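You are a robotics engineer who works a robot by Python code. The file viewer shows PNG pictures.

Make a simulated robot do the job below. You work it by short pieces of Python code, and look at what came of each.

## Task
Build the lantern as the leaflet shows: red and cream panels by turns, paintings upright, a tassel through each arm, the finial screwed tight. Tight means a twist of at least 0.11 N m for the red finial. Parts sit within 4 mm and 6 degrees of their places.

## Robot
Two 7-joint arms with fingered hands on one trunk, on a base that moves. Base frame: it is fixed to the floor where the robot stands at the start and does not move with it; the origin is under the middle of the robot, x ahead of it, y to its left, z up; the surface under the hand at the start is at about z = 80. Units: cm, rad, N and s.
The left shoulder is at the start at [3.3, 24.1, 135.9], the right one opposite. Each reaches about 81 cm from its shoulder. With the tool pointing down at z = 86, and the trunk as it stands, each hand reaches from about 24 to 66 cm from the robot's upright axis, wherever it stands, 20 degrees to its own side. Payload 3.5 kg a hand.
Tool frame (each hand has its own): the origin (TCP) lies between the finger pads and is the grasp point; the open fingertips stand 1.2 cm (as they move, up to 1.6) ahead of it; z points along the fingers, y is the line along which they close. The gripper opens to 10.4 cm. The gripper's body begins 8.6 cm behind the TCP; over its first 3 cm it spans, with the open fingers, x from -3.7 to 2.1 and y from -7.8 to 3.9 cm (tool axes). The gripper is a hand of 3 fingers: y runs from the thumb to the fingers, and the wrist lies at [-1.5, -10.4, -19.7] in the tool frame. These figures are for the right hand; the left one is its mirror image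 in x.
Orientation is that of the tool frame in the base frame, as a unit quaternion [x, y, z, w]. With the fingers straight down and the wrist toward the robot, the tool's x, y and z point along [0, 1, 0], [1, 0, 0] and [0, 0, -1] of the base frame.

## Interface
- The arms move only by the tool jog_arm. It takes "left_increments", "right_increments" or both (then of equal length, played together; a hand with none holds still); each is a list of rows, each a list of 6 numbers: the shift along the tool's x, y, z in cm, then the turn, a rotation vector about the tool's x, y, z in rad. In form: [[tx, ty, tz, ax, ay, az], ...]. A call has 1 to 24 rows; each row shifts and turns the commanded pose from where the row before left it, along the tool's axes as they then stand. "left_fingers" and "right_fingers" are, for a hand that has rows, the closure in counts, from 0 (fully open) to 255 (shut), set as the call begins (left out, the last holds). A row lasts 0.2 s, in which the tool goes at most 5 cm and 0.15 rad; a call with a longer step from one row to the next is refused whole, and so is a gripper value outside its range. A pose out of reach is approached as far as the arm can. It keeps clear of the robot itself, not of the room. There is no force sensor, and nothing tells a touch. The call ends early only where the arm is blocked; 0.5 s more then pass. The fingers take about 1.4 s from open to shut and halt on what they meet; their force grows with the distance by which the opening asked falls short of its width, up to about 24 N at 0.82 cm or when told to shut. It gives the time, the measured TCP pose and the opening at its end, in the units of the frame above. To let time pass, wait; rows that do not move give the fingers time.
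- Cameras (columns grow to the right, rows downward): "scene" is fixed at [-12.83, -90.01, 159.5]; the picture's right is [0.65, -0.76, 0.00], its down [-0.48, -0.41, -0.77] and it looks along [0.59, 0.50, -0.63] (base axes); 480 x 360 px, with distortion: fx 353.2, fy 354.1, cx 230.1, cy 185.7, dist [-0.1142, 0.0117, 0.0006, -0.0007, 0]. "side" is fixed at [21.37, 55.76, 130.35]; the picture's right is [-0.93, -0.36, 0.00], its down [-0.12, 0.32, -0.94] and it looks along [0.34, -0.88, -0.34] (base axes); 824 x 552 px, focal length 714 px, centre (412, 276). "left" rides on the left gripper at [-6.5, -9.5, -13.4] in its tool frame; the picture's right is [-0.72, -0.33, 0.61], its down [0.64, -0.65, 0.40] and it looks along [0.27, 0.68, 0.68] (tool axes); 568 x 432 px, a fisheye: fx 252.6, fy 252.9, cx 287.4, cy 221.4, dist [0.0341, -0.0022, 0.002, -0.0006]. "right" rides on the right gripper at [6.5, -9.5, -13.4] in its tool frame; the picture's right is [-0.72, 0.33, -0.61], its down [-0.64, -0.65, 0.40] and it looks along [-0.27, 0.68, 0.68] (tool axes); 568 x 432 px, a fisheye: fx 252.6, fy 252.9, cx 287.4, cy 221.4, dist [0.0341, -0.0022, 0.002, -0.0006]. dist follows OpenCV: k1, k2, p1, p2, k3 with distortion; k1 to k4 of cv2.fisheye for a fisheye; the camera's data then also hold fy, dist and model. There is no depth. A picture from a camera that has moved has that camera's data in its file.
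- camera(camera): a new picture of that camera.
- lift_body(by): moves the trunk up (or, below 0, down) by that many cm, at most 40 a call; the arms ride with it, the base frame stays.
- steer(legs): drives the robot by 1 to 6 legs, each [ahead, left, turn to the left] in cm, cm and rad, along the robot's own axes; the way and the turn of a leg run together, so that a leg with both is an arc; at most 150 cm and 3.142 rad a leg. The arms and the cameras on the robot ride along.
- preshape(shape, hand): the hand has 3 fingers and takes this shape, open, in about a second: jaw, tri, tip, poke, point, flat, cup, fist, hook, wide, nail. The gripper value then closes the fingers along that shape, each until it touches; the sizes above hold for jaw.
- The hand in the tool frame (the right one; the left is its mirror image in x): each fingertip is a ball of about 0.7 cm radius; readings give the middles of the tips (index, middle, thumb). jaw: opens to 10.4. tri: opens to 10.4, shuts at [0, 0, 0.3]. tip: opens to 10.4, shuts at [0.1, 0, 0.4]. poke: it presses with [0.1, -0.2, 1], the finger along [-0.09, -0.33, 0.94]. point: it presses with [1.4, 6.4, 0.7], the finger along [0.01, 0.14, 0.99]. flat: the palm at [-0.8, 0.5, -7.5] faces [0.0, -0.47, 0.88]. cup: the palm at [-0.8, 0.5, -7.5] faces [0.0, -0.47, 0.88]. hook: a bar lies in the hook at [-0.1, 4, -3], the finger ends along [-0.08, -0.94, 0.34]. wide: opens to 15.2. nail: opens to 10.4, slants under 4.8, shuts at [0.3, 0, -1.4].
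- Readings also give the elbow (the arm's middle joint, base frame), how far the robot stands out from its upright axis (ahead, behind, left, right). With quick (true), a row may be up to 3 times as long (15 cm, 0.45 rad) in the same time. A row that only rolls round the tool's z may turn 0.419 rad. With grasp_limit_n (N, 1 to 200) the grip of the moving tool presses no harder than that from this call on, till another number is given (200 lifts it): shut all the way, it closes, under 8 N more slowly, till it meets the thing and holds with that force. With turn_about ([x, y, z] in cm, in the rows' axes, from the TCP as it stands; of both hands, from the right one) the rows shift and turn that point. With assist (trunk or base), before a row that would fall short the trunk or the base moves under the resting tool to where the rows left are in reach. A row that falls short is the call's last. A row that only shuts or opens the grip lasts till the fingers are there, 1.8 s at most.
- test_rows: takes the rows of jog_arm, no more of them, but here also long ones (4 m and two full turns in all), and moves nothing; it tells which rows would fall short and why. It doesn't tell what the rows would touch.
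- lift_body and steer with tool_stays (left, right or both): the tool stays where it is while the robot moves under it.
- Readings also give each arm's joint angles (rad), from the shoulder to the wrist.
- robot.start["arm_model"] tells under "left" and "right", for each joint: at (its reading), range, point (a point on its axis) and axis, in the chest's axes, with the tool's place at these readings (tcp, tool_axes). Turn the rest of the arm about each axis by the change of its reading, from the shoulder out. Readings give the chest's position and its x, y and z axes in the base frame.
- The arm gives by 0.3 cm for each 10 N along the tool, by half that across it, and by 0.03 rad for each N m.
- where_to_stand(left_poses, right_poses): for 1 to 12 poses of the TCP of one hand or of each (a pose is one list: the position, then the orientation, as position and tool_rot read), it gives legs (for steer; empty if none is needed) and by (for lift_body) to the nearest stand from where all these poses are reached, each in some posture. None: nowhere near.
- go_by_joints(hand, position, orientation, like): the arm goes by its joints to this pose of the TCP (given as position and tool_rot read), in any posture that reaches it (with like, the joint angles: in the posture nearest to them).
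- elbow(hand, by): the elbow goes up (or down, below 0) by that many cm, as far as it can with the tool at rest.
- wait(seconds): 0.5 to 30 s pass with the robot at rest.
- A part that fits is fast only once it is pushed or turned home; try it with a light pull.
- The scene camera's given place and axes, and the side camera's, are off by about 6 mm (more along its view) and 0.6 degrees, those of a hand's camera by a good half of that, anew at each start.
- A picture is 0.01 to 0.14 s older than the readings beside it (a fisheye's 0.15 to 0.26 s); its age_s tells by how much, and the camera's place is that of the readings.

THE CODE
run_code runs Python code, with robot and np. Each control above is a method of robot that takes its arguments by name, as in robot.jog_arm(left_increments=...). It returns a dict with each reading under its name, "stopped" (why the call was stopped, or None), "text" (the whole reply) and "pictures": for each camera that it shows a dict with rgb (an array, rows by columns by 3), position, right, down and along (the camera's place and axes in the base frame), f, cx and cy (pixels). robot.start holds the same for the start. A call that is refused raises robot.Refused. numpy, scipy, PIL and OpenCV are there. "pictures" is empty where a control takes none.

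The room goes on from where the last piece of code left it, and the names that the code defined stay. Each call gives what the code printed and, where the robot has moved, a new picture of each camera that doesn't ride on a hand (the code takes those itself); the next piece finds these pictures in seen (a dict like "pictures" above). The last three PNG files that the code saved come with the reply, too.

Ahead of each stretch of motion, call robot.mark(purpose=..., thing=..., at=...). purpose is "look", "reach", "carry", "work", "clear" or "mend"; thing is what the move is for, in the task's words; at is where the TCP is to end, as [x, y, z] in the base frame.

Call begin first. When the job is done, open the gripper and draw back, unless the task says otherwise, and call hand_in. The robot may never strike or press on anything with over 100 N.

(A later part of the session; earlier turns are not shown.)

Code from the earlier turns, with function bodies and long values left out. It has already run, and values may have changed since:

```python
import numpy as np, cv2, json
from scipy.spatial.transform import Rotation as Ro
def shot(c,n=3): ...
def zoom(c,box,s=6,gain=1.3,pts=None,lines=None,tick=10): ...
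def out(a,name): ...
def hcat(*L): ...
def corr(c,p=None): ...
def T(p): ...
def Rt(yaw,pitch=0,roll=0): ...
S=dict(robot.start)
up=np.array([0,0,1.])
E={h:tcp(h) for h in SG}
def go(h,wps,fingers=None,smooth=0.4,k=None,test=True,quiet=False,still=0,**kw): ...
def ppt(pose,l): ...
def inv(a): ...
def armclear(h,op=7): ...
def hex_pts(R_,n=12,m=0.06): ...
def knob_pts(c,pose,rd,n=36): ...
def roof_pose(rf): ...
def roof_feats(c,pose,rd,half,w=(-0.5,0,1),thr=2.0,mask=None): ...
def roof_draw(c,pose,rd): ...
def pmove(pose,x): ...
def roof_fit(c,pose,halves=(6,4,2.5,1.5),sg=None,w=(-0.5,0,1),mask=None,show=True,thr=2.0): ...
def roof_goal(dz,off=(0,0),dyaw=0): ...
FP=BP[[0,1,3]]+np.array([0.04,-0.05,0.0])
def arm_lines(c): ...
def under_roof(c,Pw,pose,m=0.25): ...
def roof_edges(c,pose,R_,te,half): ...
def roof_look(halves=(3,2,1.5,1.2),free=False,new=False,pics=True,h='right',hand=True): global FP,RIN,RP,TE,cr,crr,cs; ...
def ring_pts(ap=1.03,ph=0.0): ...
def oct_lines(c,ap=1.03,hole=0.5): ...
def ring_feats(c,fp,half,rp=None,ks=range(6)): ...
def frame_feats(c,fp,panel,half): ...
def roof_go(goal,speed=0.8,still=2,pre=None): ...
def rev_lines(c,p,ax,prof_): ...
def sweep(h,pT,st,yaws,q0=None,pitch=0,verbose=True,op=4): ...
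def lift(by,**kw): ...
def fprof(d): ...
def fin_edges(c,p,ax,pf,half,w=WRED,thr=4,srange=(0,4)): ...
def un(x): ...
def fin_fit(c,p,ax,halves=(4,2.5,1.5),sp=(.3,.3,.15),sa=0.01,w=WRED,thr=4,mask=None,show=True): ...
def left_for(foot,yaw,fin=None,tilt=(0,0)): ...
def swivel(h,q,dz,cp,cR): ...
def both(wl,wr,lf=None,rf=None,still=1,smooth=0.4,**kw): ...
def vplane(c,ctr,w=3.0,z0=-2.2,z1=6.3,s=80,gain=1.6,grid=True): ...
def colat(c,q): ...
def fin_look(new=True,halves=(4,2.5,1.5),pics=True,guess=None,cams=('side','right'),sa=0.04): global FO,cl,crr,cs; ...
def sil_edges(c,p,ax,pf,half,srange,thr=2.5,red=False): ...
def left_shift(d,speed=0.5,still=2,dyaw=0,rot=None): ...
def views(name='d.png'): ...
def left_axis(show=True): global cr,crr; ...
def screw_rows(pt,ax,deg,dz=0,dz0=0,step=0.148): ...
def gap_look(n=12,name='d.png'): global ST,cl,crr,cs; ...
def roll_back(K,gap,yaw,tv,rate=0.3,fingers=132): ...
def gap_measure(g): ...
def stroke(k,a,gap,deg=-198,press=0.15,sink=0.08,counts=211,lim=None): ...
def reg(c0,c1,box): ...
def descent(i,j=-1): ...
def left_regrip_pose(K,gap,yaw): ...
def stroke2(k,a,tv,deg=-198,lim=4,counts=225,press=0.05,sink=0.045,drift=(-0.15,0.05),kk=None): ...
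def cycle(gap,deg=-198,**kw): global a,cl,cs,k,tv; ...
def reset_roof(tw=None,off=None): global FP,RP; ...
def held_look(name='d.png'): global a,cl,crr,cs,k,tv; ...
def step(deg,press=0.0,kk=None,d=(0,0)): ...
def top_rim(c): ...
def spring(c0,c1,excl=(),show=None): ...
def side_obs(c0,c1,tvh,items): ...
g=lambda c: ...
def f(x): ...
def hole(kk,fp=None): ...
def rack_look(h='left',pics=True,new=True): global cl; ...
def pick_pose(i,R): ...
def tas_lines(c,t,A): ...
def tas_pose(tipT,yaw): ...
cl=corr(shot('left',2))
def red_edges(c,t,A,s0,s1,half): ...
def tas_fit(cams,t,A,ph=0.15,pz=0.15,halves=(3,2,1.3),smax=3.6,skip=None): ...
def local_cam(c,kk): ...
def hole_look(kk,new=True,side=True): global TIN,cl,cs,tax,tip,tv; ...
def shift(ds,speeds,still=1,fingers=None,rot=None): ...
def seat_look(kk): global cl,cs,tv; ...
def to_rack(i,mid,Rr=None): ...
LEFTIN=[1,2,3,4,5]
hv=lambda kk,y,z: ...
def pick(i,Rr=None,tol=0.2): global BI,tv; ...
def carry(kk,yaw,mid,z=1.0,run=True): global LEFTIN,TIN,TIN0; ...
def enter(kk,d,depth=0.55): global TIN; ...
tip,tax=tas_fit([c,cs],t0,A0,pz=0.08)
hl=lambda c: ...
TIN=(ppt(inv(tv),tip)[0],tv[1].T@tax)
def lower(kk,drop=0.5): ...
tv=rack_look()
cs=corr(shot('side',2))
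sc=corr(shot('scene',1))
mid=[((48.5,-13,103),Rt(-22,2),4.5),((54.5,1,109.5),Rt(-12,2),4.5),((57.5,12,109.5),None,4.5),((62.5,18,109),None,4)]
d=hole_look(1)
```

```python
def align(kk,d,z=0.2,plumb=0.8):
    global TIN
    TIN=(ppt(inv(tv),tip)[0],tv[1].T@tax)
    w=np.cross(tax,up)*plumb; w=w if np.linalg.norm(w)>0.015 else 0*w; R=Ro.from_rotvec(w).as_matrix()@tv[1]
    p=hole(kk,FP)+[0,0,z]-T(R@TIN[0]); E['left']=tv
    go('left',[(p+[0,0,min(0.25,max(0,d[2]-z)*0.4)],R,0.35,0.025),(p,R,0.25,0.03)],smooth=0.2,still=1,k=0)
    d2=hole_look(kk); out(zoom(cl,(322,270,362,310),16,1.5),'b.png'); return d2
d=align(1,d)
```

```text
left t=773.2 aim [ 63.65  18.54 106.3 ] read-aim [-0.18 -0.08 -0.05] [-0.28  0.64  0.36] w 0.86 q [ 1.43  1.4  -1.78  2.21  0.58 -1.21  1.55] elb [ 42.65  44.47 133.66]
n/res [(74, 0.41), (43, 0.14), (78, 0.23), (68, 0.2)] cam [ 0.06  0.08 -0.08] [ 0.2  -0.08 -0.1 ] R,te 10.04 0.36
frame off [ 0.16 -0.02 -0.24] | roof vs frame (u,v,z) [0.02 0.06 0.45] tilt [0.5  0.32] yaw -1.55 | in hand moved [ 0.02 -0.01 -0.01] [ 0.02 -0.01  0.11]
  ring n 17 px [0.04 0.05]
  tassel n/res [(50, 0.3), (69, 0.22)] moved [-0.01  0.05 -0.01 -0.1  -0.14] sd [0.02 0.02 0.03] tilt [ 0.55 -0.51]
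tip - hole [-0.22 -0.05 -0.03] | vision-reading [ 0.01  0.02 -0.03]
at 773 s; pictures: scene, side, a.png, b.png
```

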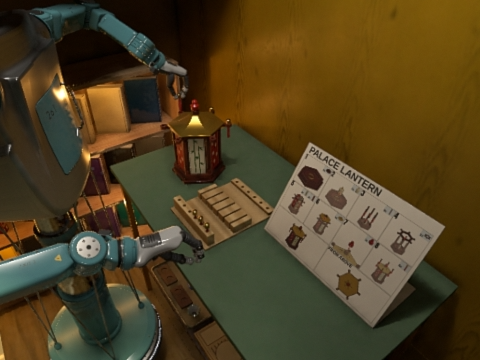

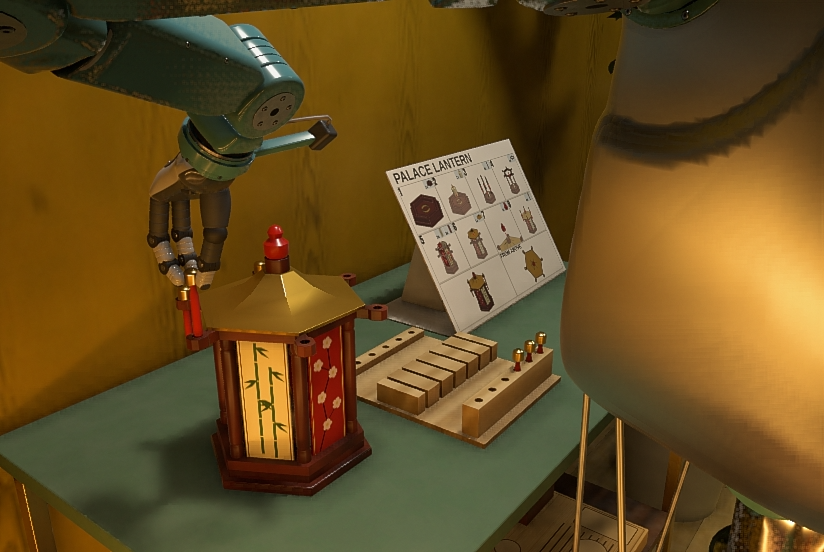

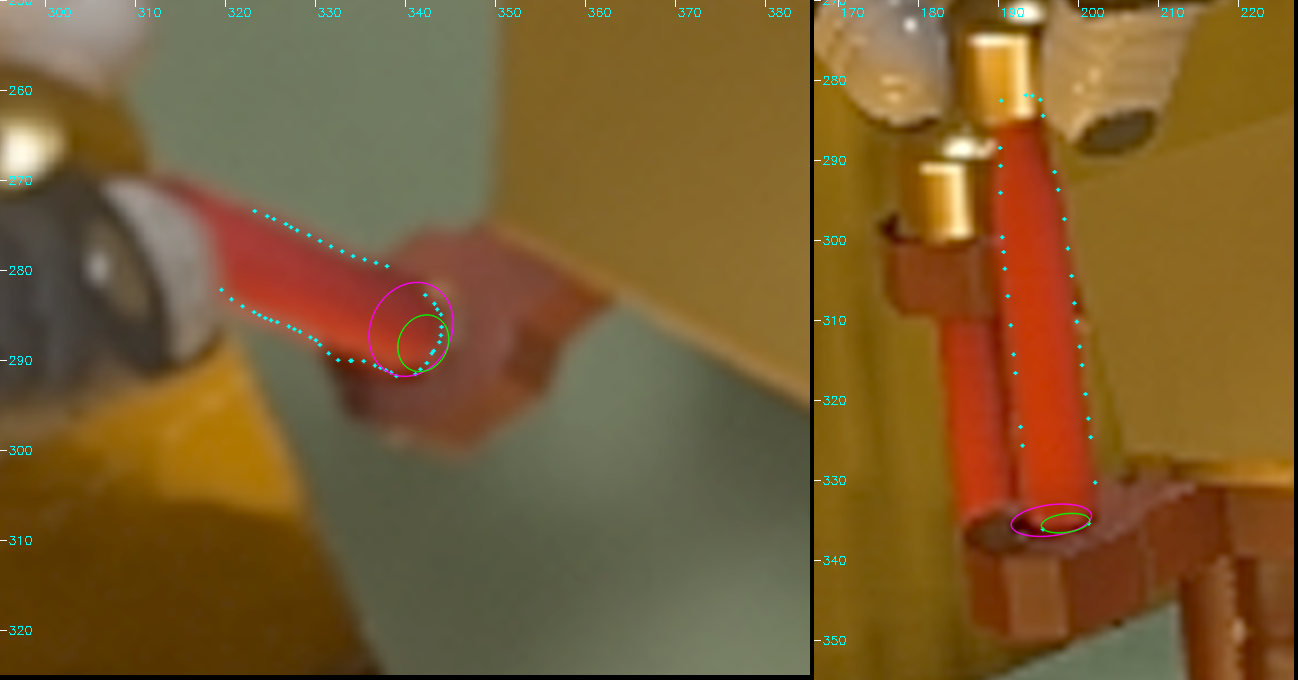

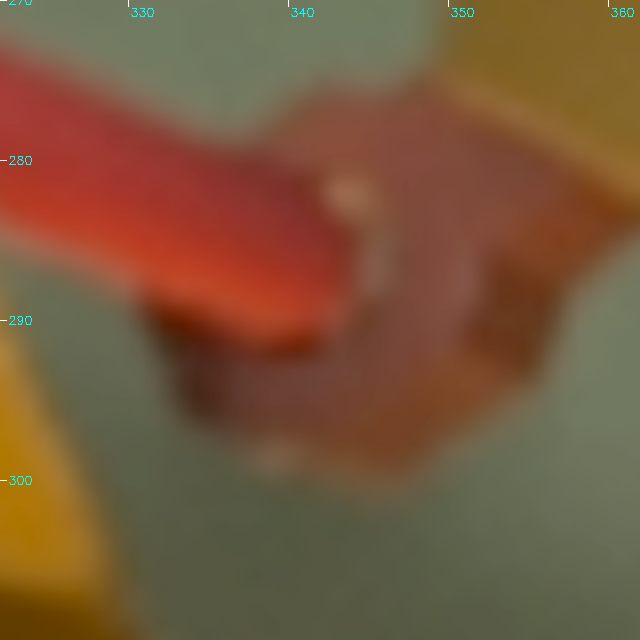

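```python
def enter2(kk,d,depth=0.38,gain=0.85):
    global TIN
    TIN=(ppt(inv(tv),tip)[0],tv[1].T@tax); c0=cl; zb=T(tv[0])[2]
    zz=min(0.03,-(d[2]-0.12))
    shift([[-d[0]*gain,-d[1]*gain,zz],[-d[0]*gain,-d[1]*gain,-(d[2]+depth)]],[0.14,0.2],still=1)
    tas_fit.s0=1.0; d2=hole_look(kk); tas_fit.s0=0
    print('hand sank %.2f'%(zb-T(tv[0])[2]),'bead slid px',reg(c0,cl,(288,258,310,271)),S['left_fingertips']); out(zoom(cl,(318,266,358,306),16,1.5),'b.png'); return d2
d=enter2(1,d)
```

```text
left t=774.8 aim [ 63.66  18.5  105.9 ] read-aim [ 0.07  0.09 -0.03] [-0. -0.  0.] w 0.86 q [ 1.42  1.39 -1.78  2.2   0.57 -1.2   1.55] elb [ 42.58  44.25 133.69]
n/res [(70, 0.42), (44, 0.18), (79, 0.27), (71, 0.25)] cam [0.17 0.19 0.  ] [ 0.14 -0.05 -0.25] R,te 10.04 0.36
frame off [ 0.16 -0.02 -0.24] | roof vs frame (u,v,z) [0.02 0.07 0.45] tilt [0.52 0.35] yaw -1.62 | in hand moved [-0.  0.  0.] [-0.03  0.03 -0.06]
  ring n 15 px [-0.03  0.01]
  tassel n/res [(37, 0.28), (36, 0.11)] moved [-0.03  0.05 -0.02  0.01  0.06] sd [0.05 0.03 0.15] tilt [ 0.57 -0.83]
tip - hole [-0.01  0.03 -0.43] | vision-reading [-0.02 -0.08 -0.11]
hand sank 0.47 bead slid px [-0.04  0.  ] [[-0.59, 1.04, 0.34], [1.09, 1.02, 0.47], [-0.03, -1.32, 0.26]]
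at 775 s; pictures: scene, side, a.png, b.png
```

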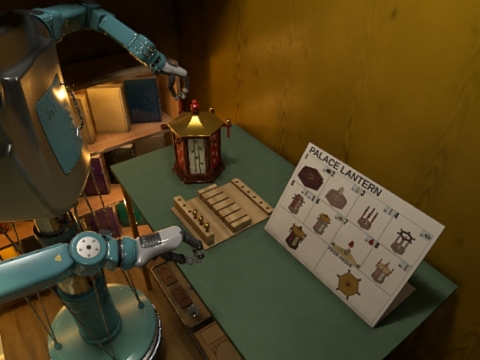

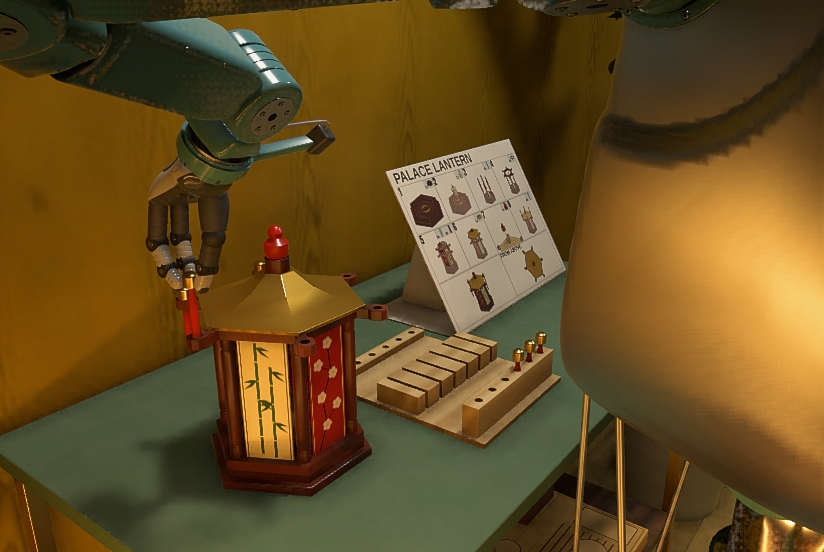

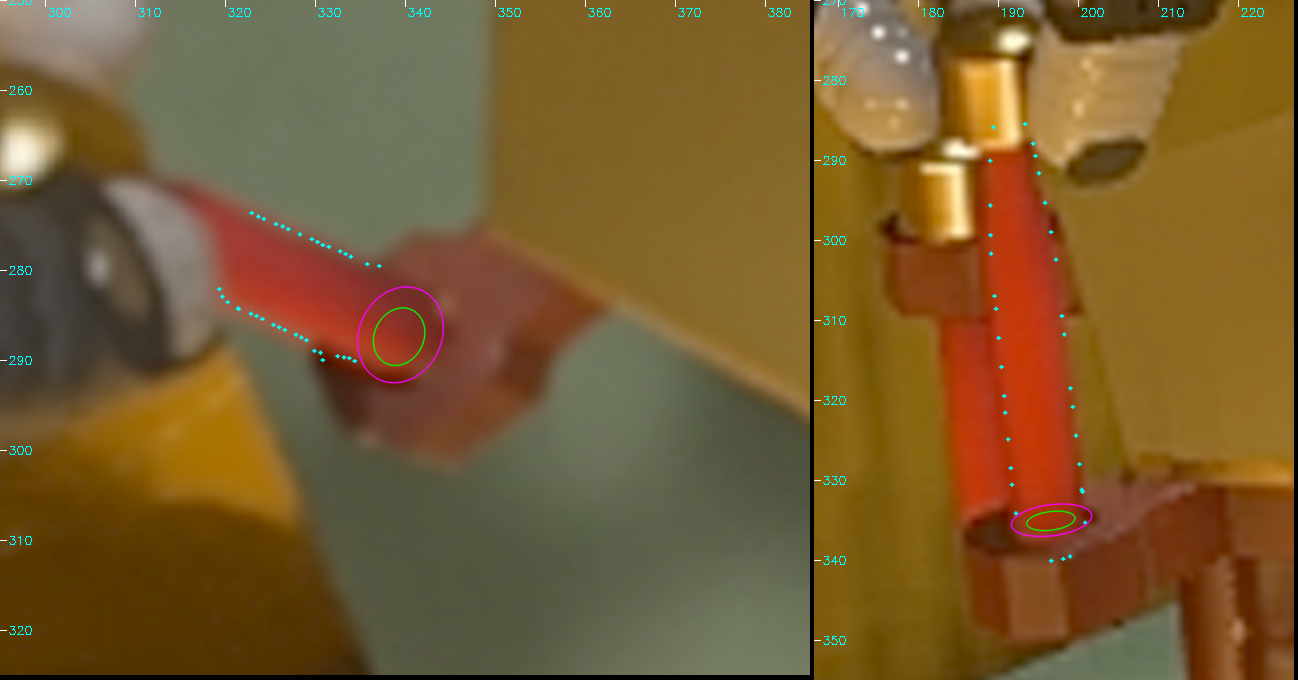

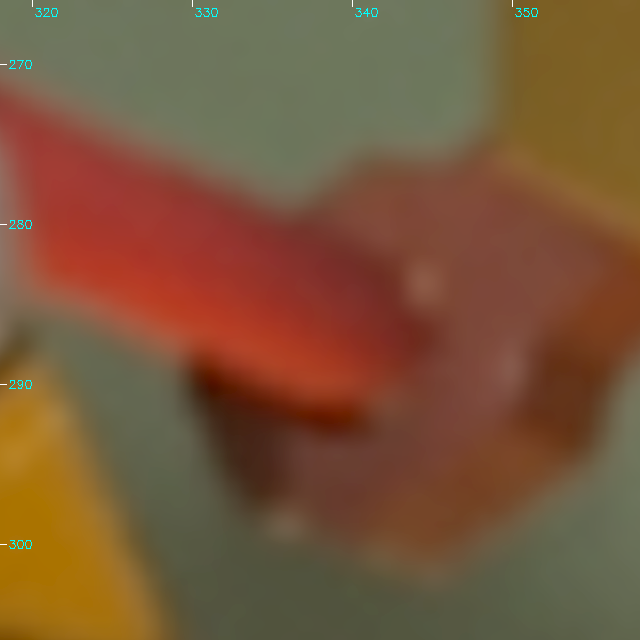

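```python
BI=np.array([0.2,0.15,0.58]); lower(1); seat_look(1)
```

```text
to go [-0.02 -0.06 -4.87]
left t=776.7 aim [ 63.7   18.53 101.  ] read-aim [ 0.01 -0.17 -0.03] [ 0.09 -0.07  0.  ] w 0.86 q [ 1.38  1.32 -1.89  2.12  0.44 -1.12  1.67] elb [ 44.14  42.92 132.85]
n/res [(59, 0.36), (45, 0.2), (67, 0.33), (73, 0.44)] cam [-0.05 -0.04  0.01] [ 0.21  0.24 -0.19] R,te 10.04 0.36
frame off [ 0.16 -0.04 -0.31] | roof vs frame (u,v,z) [0.06 0.06 0.38] tilt [1.13 0.51] yaw -1.53 | in hand moved [ 0.04 -0.03 -0.07] [-0.16  0.61  0.01]
bead - hole [ 0.14 -0.08  1.24] [[-0.59, 1.04, 0.34], [1.09, 1.02, 0.47], [-0.03, -1.32, 0.26]]
at 777 s; pictures: scene, side, a.png
```

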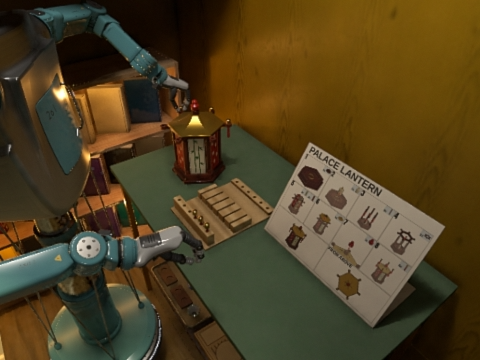

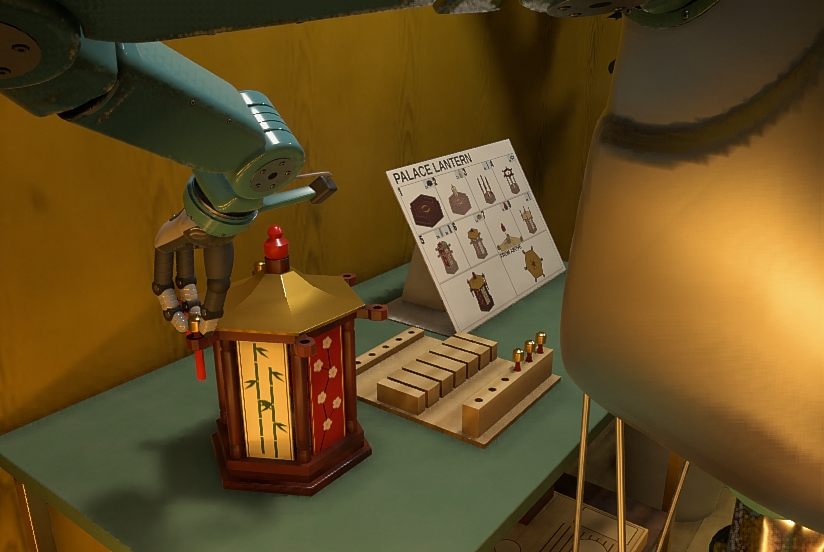

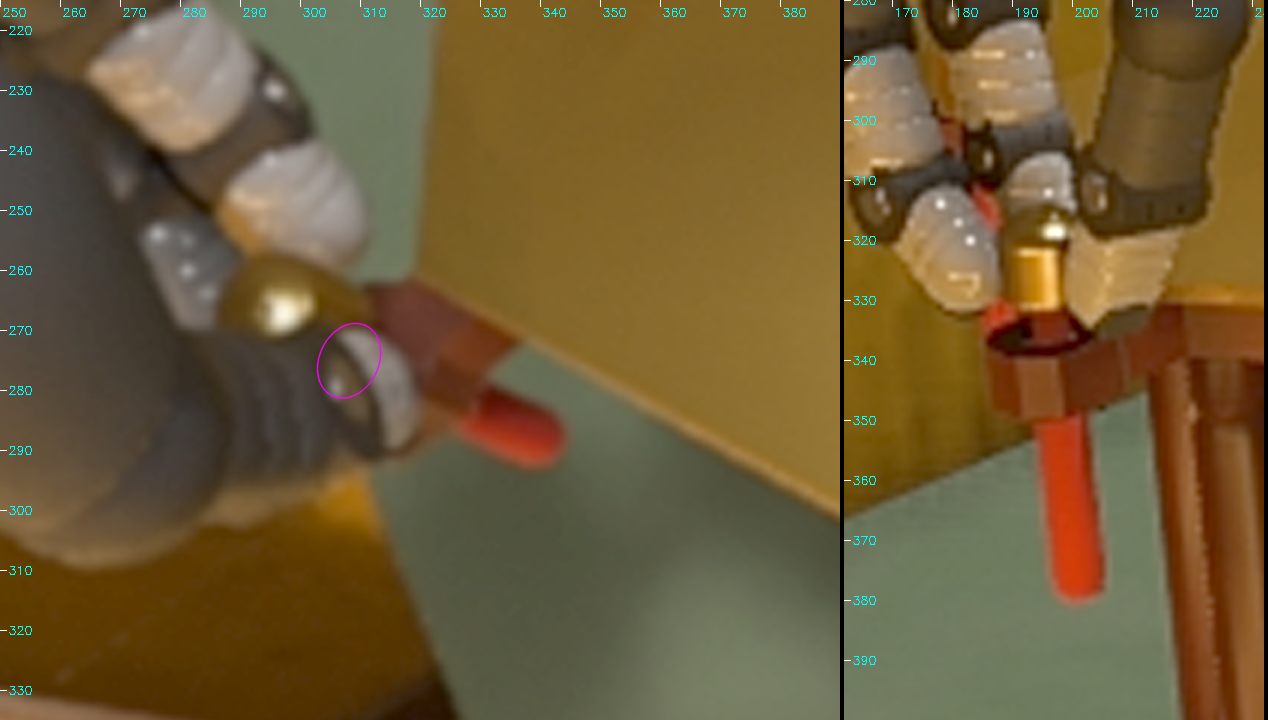

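```python
to_rack(3,[((56.5,13,108),Rt(-5,2),4),((51,-3,106),Rt(-15,2),4.8)])
print(LEFTIN); tv=rack_look(); cs=corr(shot('side',2)); out(zoom(cs,(160,210,400,400),4,1.5),'a.png'); print({k_:v for k_,v in armclear('left',3).items()})
```

```text
left t=778.2 width 2.5 [[-0.59, 1.86, 0.38], [1.12, 1.8, 0.39], [-0.01, -2.0, 0.25]]
left t=782.1 aim [ 46.21 -19.8   90.38] read-aim [-0.23  0.14 -0.28] [0.38 0.23 0.11] w 3.05 q [ 1.13  0.09 -1.92  1.51  0.38 -1.32  1.85] elb [ 46.47   9.81 120.93]
[3, 4, 5]
n [32, 40, 42] res 0.16 vision-reading [-0.09 -0.07  0.06] [ 0.07 -0.01 -0.15] bead in tool [0.27 0.32 3.35]
{'leaf': (20.5, 6), 'wall': (44.0, 14), 'table': (9.0, 12), 'shelf': (37.4, 21), 'tassels': (1.1, 7), 'lantern': (14.3, 16), 'arms': (13.7, 16)}
at 782 s; pictures: scene, side, c.png, a.png
```

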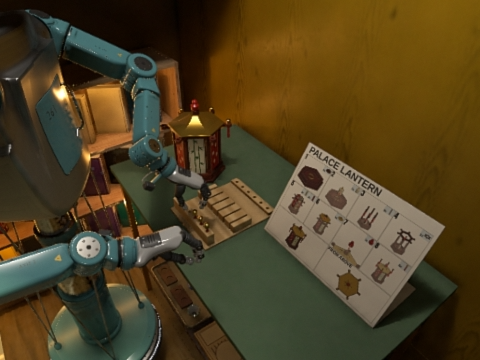

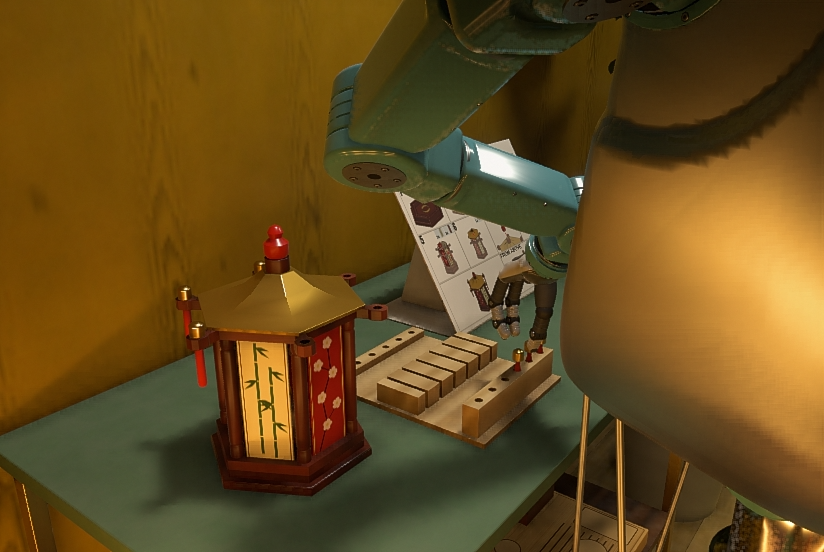

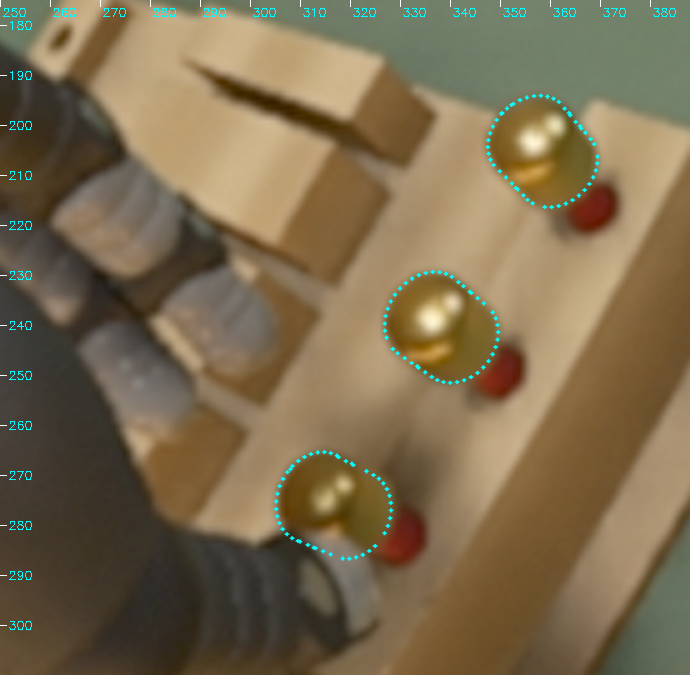

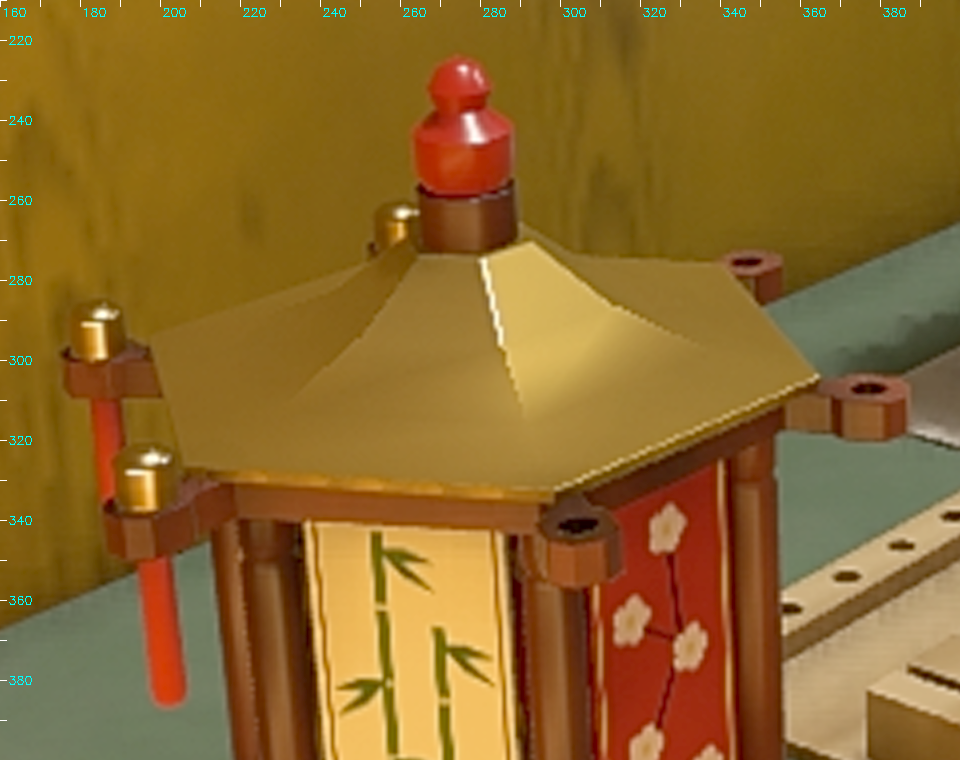

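```python
pick(3)
```

```text
left t=783.5 aim [ 46.21 -19.8   87.38] read-aim [ 0.2   0.15 -0.08] [ 0.09 -0.32  0.11] w 3.05 q [ 1.07  0.07 -1.93  1.41  0.33 -1.25  1.85] elb [ 45.19   9.92 119.57]
n [44, 44, 41] res 0.22 vision-reading [-0.12 -0.01  0.1 ] [ 0.13  0.08 -0.17] bead in tool [0.05 0.07 0.59]
left t=785.2 width 1.02 [[-0.54, 1.2, 0.38], [1.06, 1.2, 0.33], [-0.04, -1.22, 0.23]]
n [10, 42, 43] res 0.16 vision-reading [-0.15 -0.08  0.03] [ 0.01  0.15 -0.15] bead in tool [0.14 0.07 0.51]
at 785 s; pictures: scene, side, a.png
```

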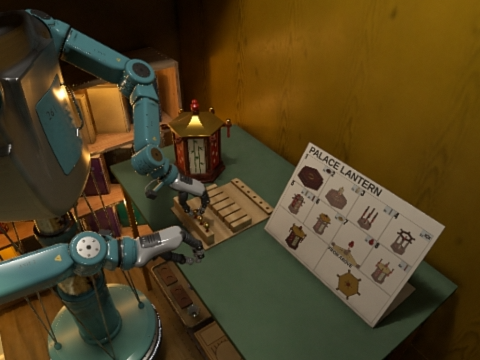

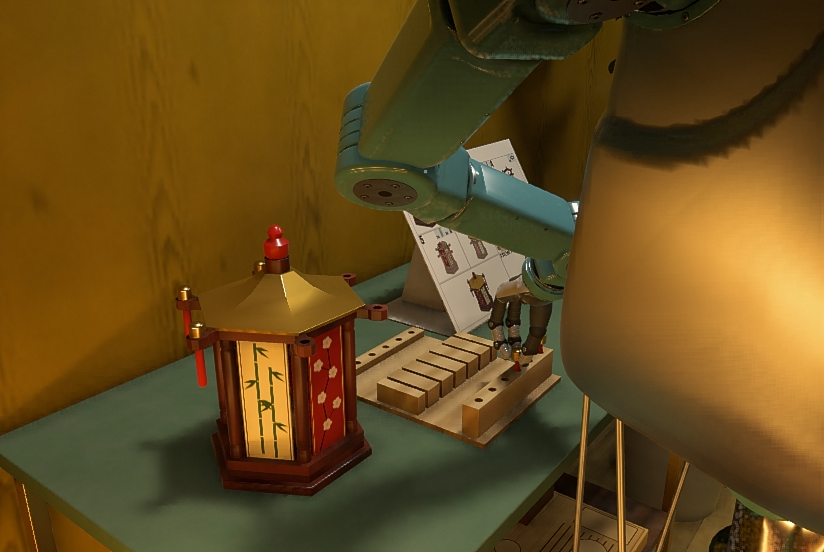

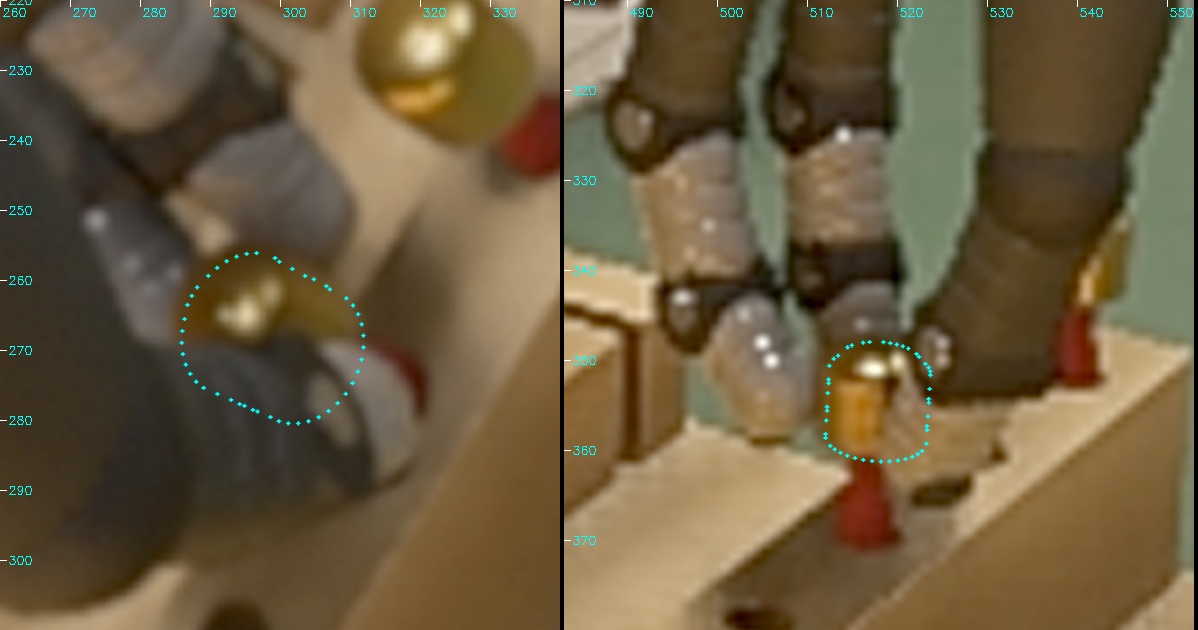

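```python
mid=[((49.5,-18,101.5),Rt(-20,2),4.5),((60,-8,108),None,4.5)]
carry(4,-5,mid,z=0.95); TIN=(TIN[0],(np.array([0.17,0.27,0.51])-TIN[0])/np.linalg.norm(np.array([0.17,0.27,0.51])-TIN[0])); d=hole_look(4)
```

```text
rows 16 tip clearance [1.4 0.9 0.7]
left t=789.0 aim [ 63.17  -4.38 107.08] read-aim [0.26 0.11 0.22] [0.09 0.25 0.43] w 0.99 q [ 1.45  0.68 -1.68  1.88  0.7  -1.47  1.69] elb [ 52.46  25.48 131.61]
n/res [(44, 0.4), (38, 0.13), (36, 0.32), (81, 0.18)] cam [ 0.04 -0.04 -0.03] [-0.05  0.17  0.18] R,te 10.04 0.36
frame off [ 0.17  0.01 -0.06] | roof vs frame (u,v,z) [ 0.05 -0.05  0.39] tilt [0.15 0.12] yaw -2.05 | in hand moved [ 0.   -0.06  0.  ] [ 0.38 -0.98 -0.26]
  ring n 14 px [-0.08  0.12]
  tassel n/res [(56, 0.25), (61, 0.14)] moved [-0.2  -0.02 -0.    0.01  0.02] sd [0.02 0.02 0.04] tilt [3.6  0.32]
tip - hole [-0.06  0.03  1.06] | vision-reading [-0.04 -0.02 -0.13]
at 789 s; pictures: scene, side, a.png
```

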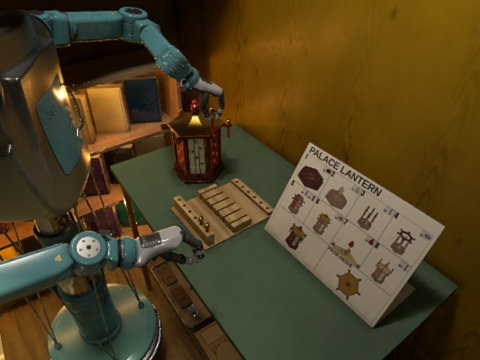

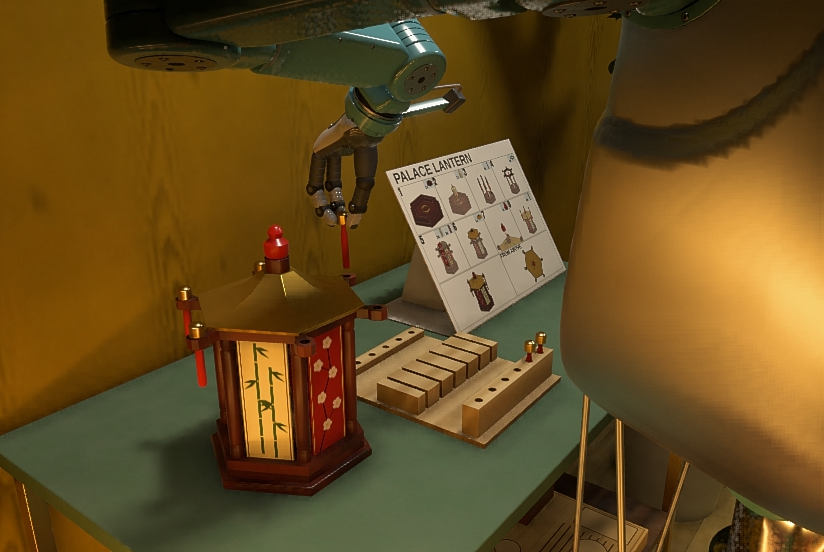

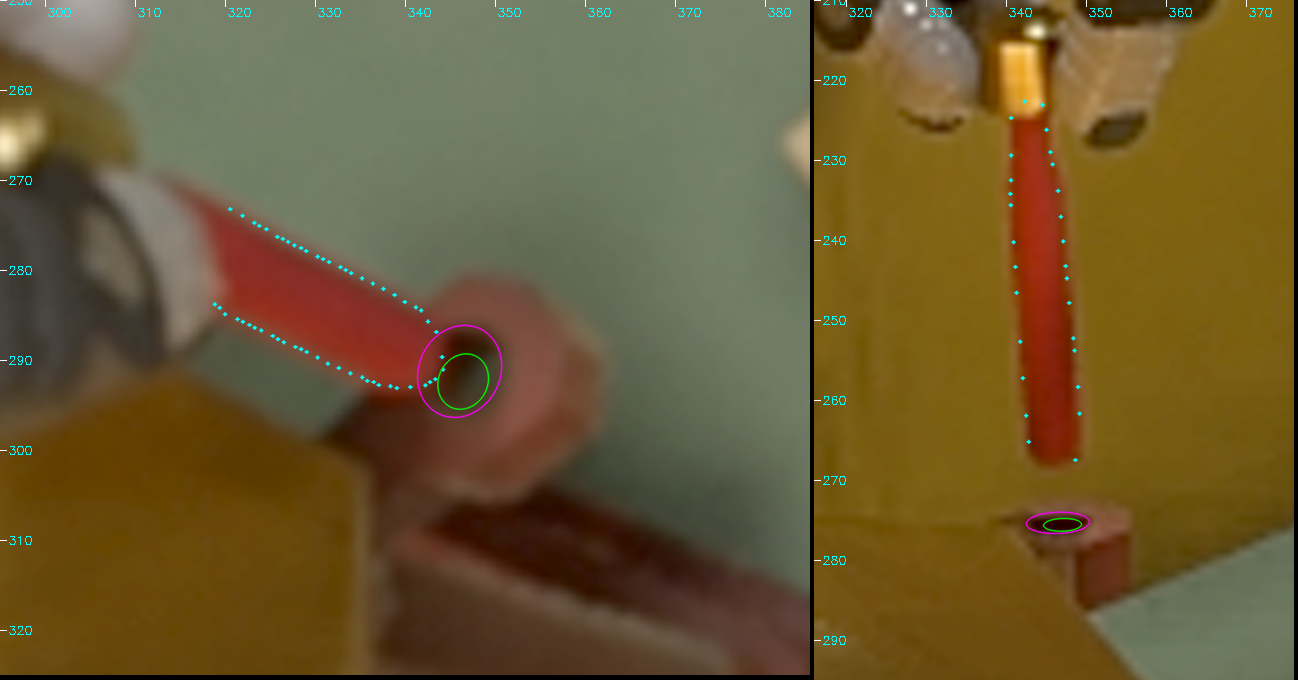

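```python
d=align(4,d,z=0.3,plumb=0.75)
```

```text
left t=790.2 aim [ 63.12  -4.35 106.41] read-aim [-0.03 -0.06 -0.04] [-0.07  0.    0.14] w 0.99 q [ 1.43  0.67 -1.7   1.9   0.63 -1.49  1.74] elb [ 52.25  25.62 130.89]
n/res [(42, 0.37), (38, 0.14), (29, 0.3), (81, 0.2)] cam [ 0.04 -0.07 -0.08] [-0.02  0.3  -0.01] R,te 10.04 0.36
frame off [ 0.18  0.   -0.05] | roof vs frame (u,v,z) [ 0.03 -0.05  0.38] tilt [0.04 0.07] yaw -1.95 | in hand moved [-0.01 -0.01 -0.01] [ 0.06 -0.11  0.1 ]
  ring n 18 px [-0.01 -0.02]
  tassel n/res [(50, 0.27), (60, 0.15)] moved [ 0.04  0.07  0.04  0.   -0.02] sd [0.03 0.02 0.04] tilt [ 1.06 -0.41]
tip - hole [-0.08 -0.02  0.25] | vision-reading [-0.06 -0.02  0.  ]
at 790 s; pictures: scene, side, a.png, b.png
```

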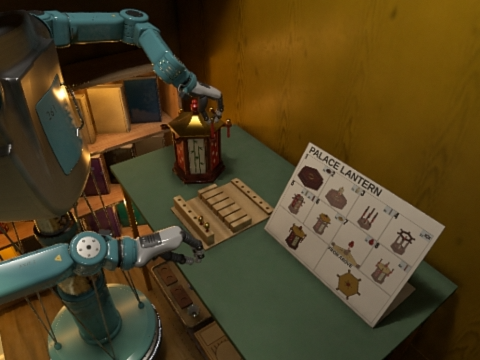

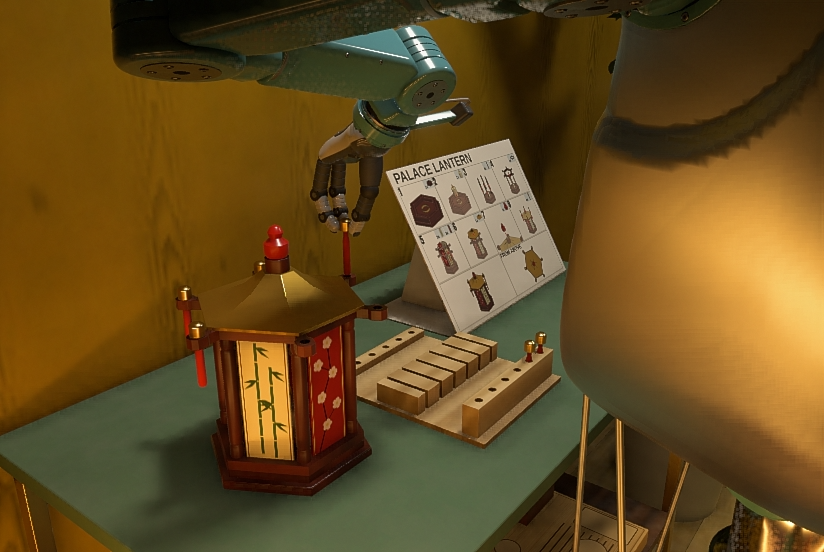

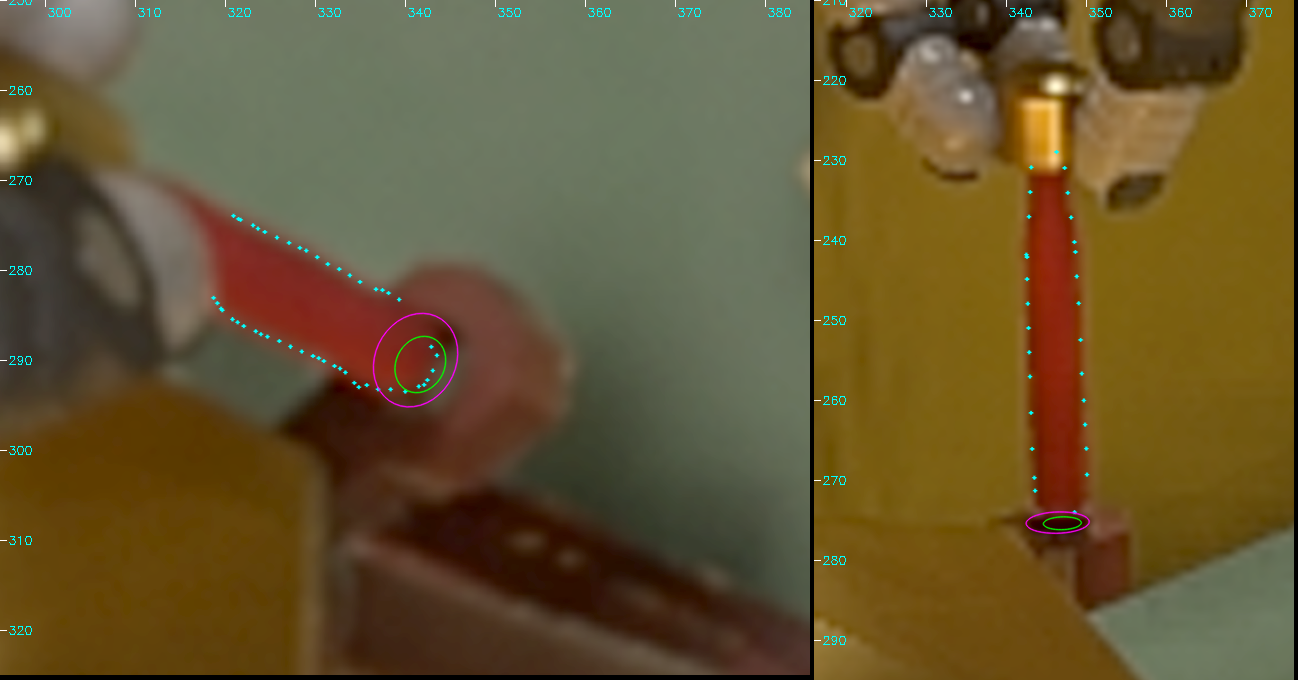

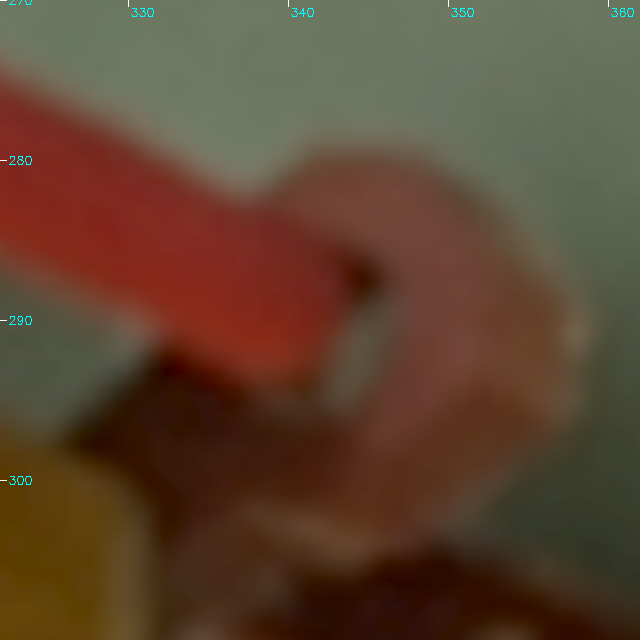

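```python
d=enter2(4,d,gain=0.4)
```

```text
left t=791.4 aim [ 63.13  -4.41 105.74] read-aim [-0.08  0.21 -0.06] [ 0. -0.  0.] w 0.99 q [ 1.41  0.67 -1.71  1.89  0.61 -1.48  1.74] elb [ 52.56  25.28 130.58]
n/res [(34, 0.46), (28, 0.11), (27, 0.2), (78, 0.22)] cam [ 0.05 -0.1   0.03] [-0.06  0.21  0.1 ] R,te 10.04 0.36
frame off [ 0.19 -0.02 -0.14] | roof vs frame (u,v,z) [ 0.03 -0.04  0.38] tilt [0.03 0.11] yaw -1.83 | in hand moved [ 0.01 -0.02 -0.01] [-0.04 -0.02  0.04]
  ring n 14 px [0.02 0.1 ]
  tassel n/res [(30, 0.18), (49, 0.08)] moved [ 0.06 -0.01 -0.03  0.01  0.06] sd [0.04 0.04 0.14] tilt [ 0.19 -0.24]
tip - hole [-0.    0.04 -0.38] | vision-reading [-0.02 -0.2   0.  ]
hand sank 0.69 bead slid px [-0.01  0.01] [[-0.59, 1.13, 0.41], [1.19, 1.09, 0.37], [-0.04, -1.22, 0.23]]
at 791 s; pictures: scene, side, a.png, b.png
```

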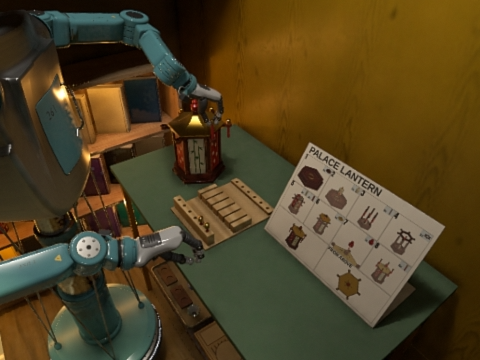

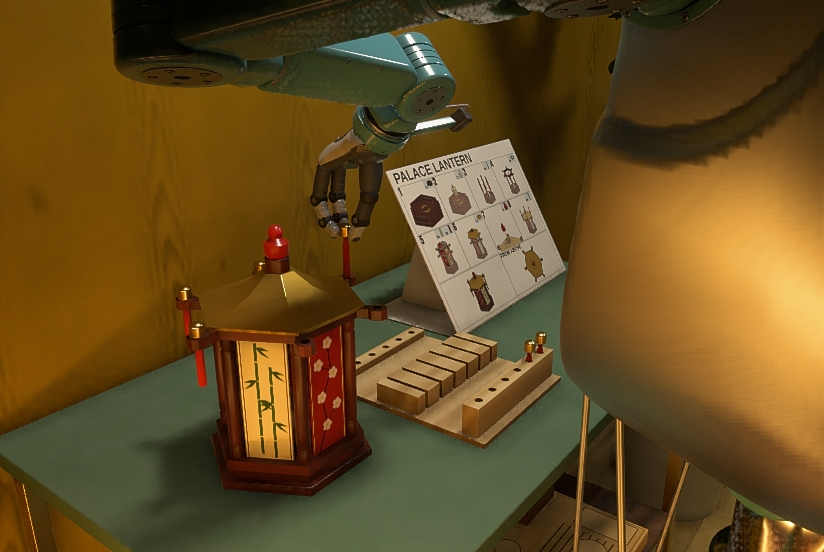

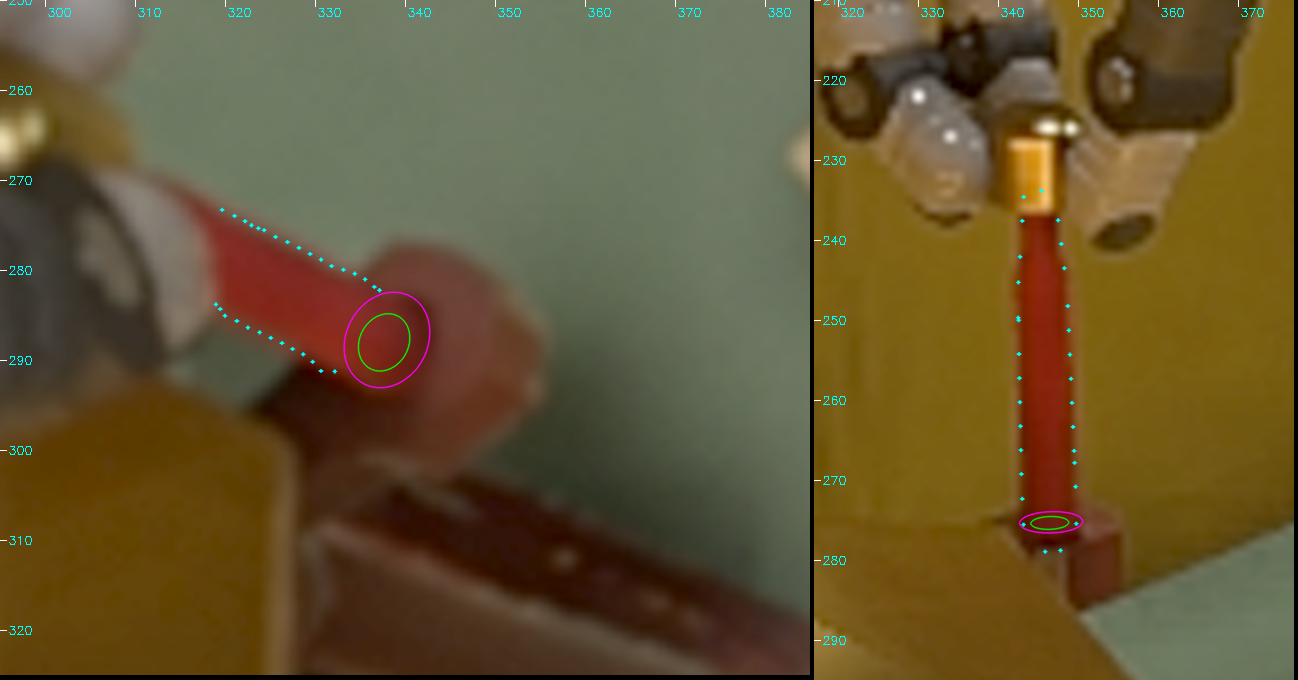

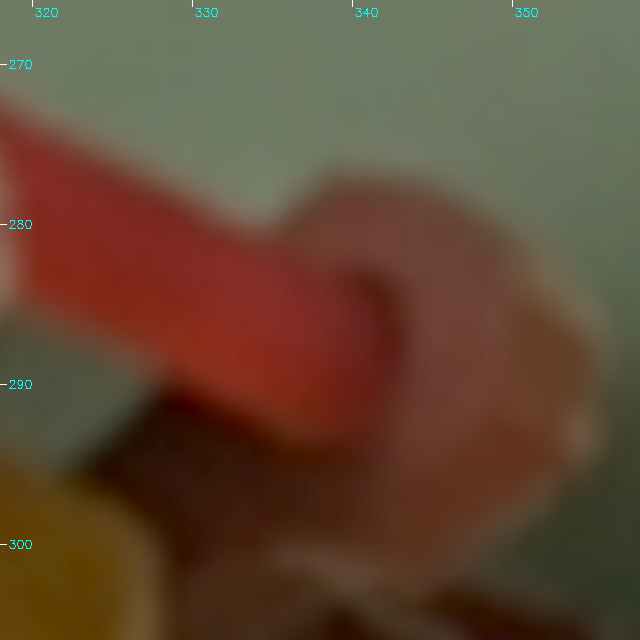

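```python
BI=np.array([0.18,0.28,0.52]); lower(4,drop=0.58); seat_look(4)
```

```text
to go [-0.03  0.01 -4.79]
left t=793.4 aim [ 63.02  -4.19 100.89] read-aim [ 0.06 -0.13 -0.07] [ 0. -0.  0.] w 0.99 q [ 1.33  0.63 -1.76  1.81  0.52 -1.41  1.78] elb [ 51.96  24.57 128.31]
n/res [(13, 0.14), (31, 0.15), (15, 0.09), (78, 0.22)] cam [ 0.28 -0.14 -0.08] [-0.08 -0.1   0.  ] R,te 10.04 0.36
frame off [ 0.2  -0.04 -0.18] | roof vs frame (u,v,z) [ 0.03 -0.05  0.36] tilt [0.03 0.13] yaw -1.76 | in hand moved [ 0.02 -0.02 -0.01] [-0.02  0.01  0.02]
bead - hole [ 0.09 -0.01  1.06] [[-0.59, 1.13, 0.41], [1.19, 1.09, 0.37], [-0.04, -1.22, 0.23]]
at 793 s; pictures: scene, side, a.png
```

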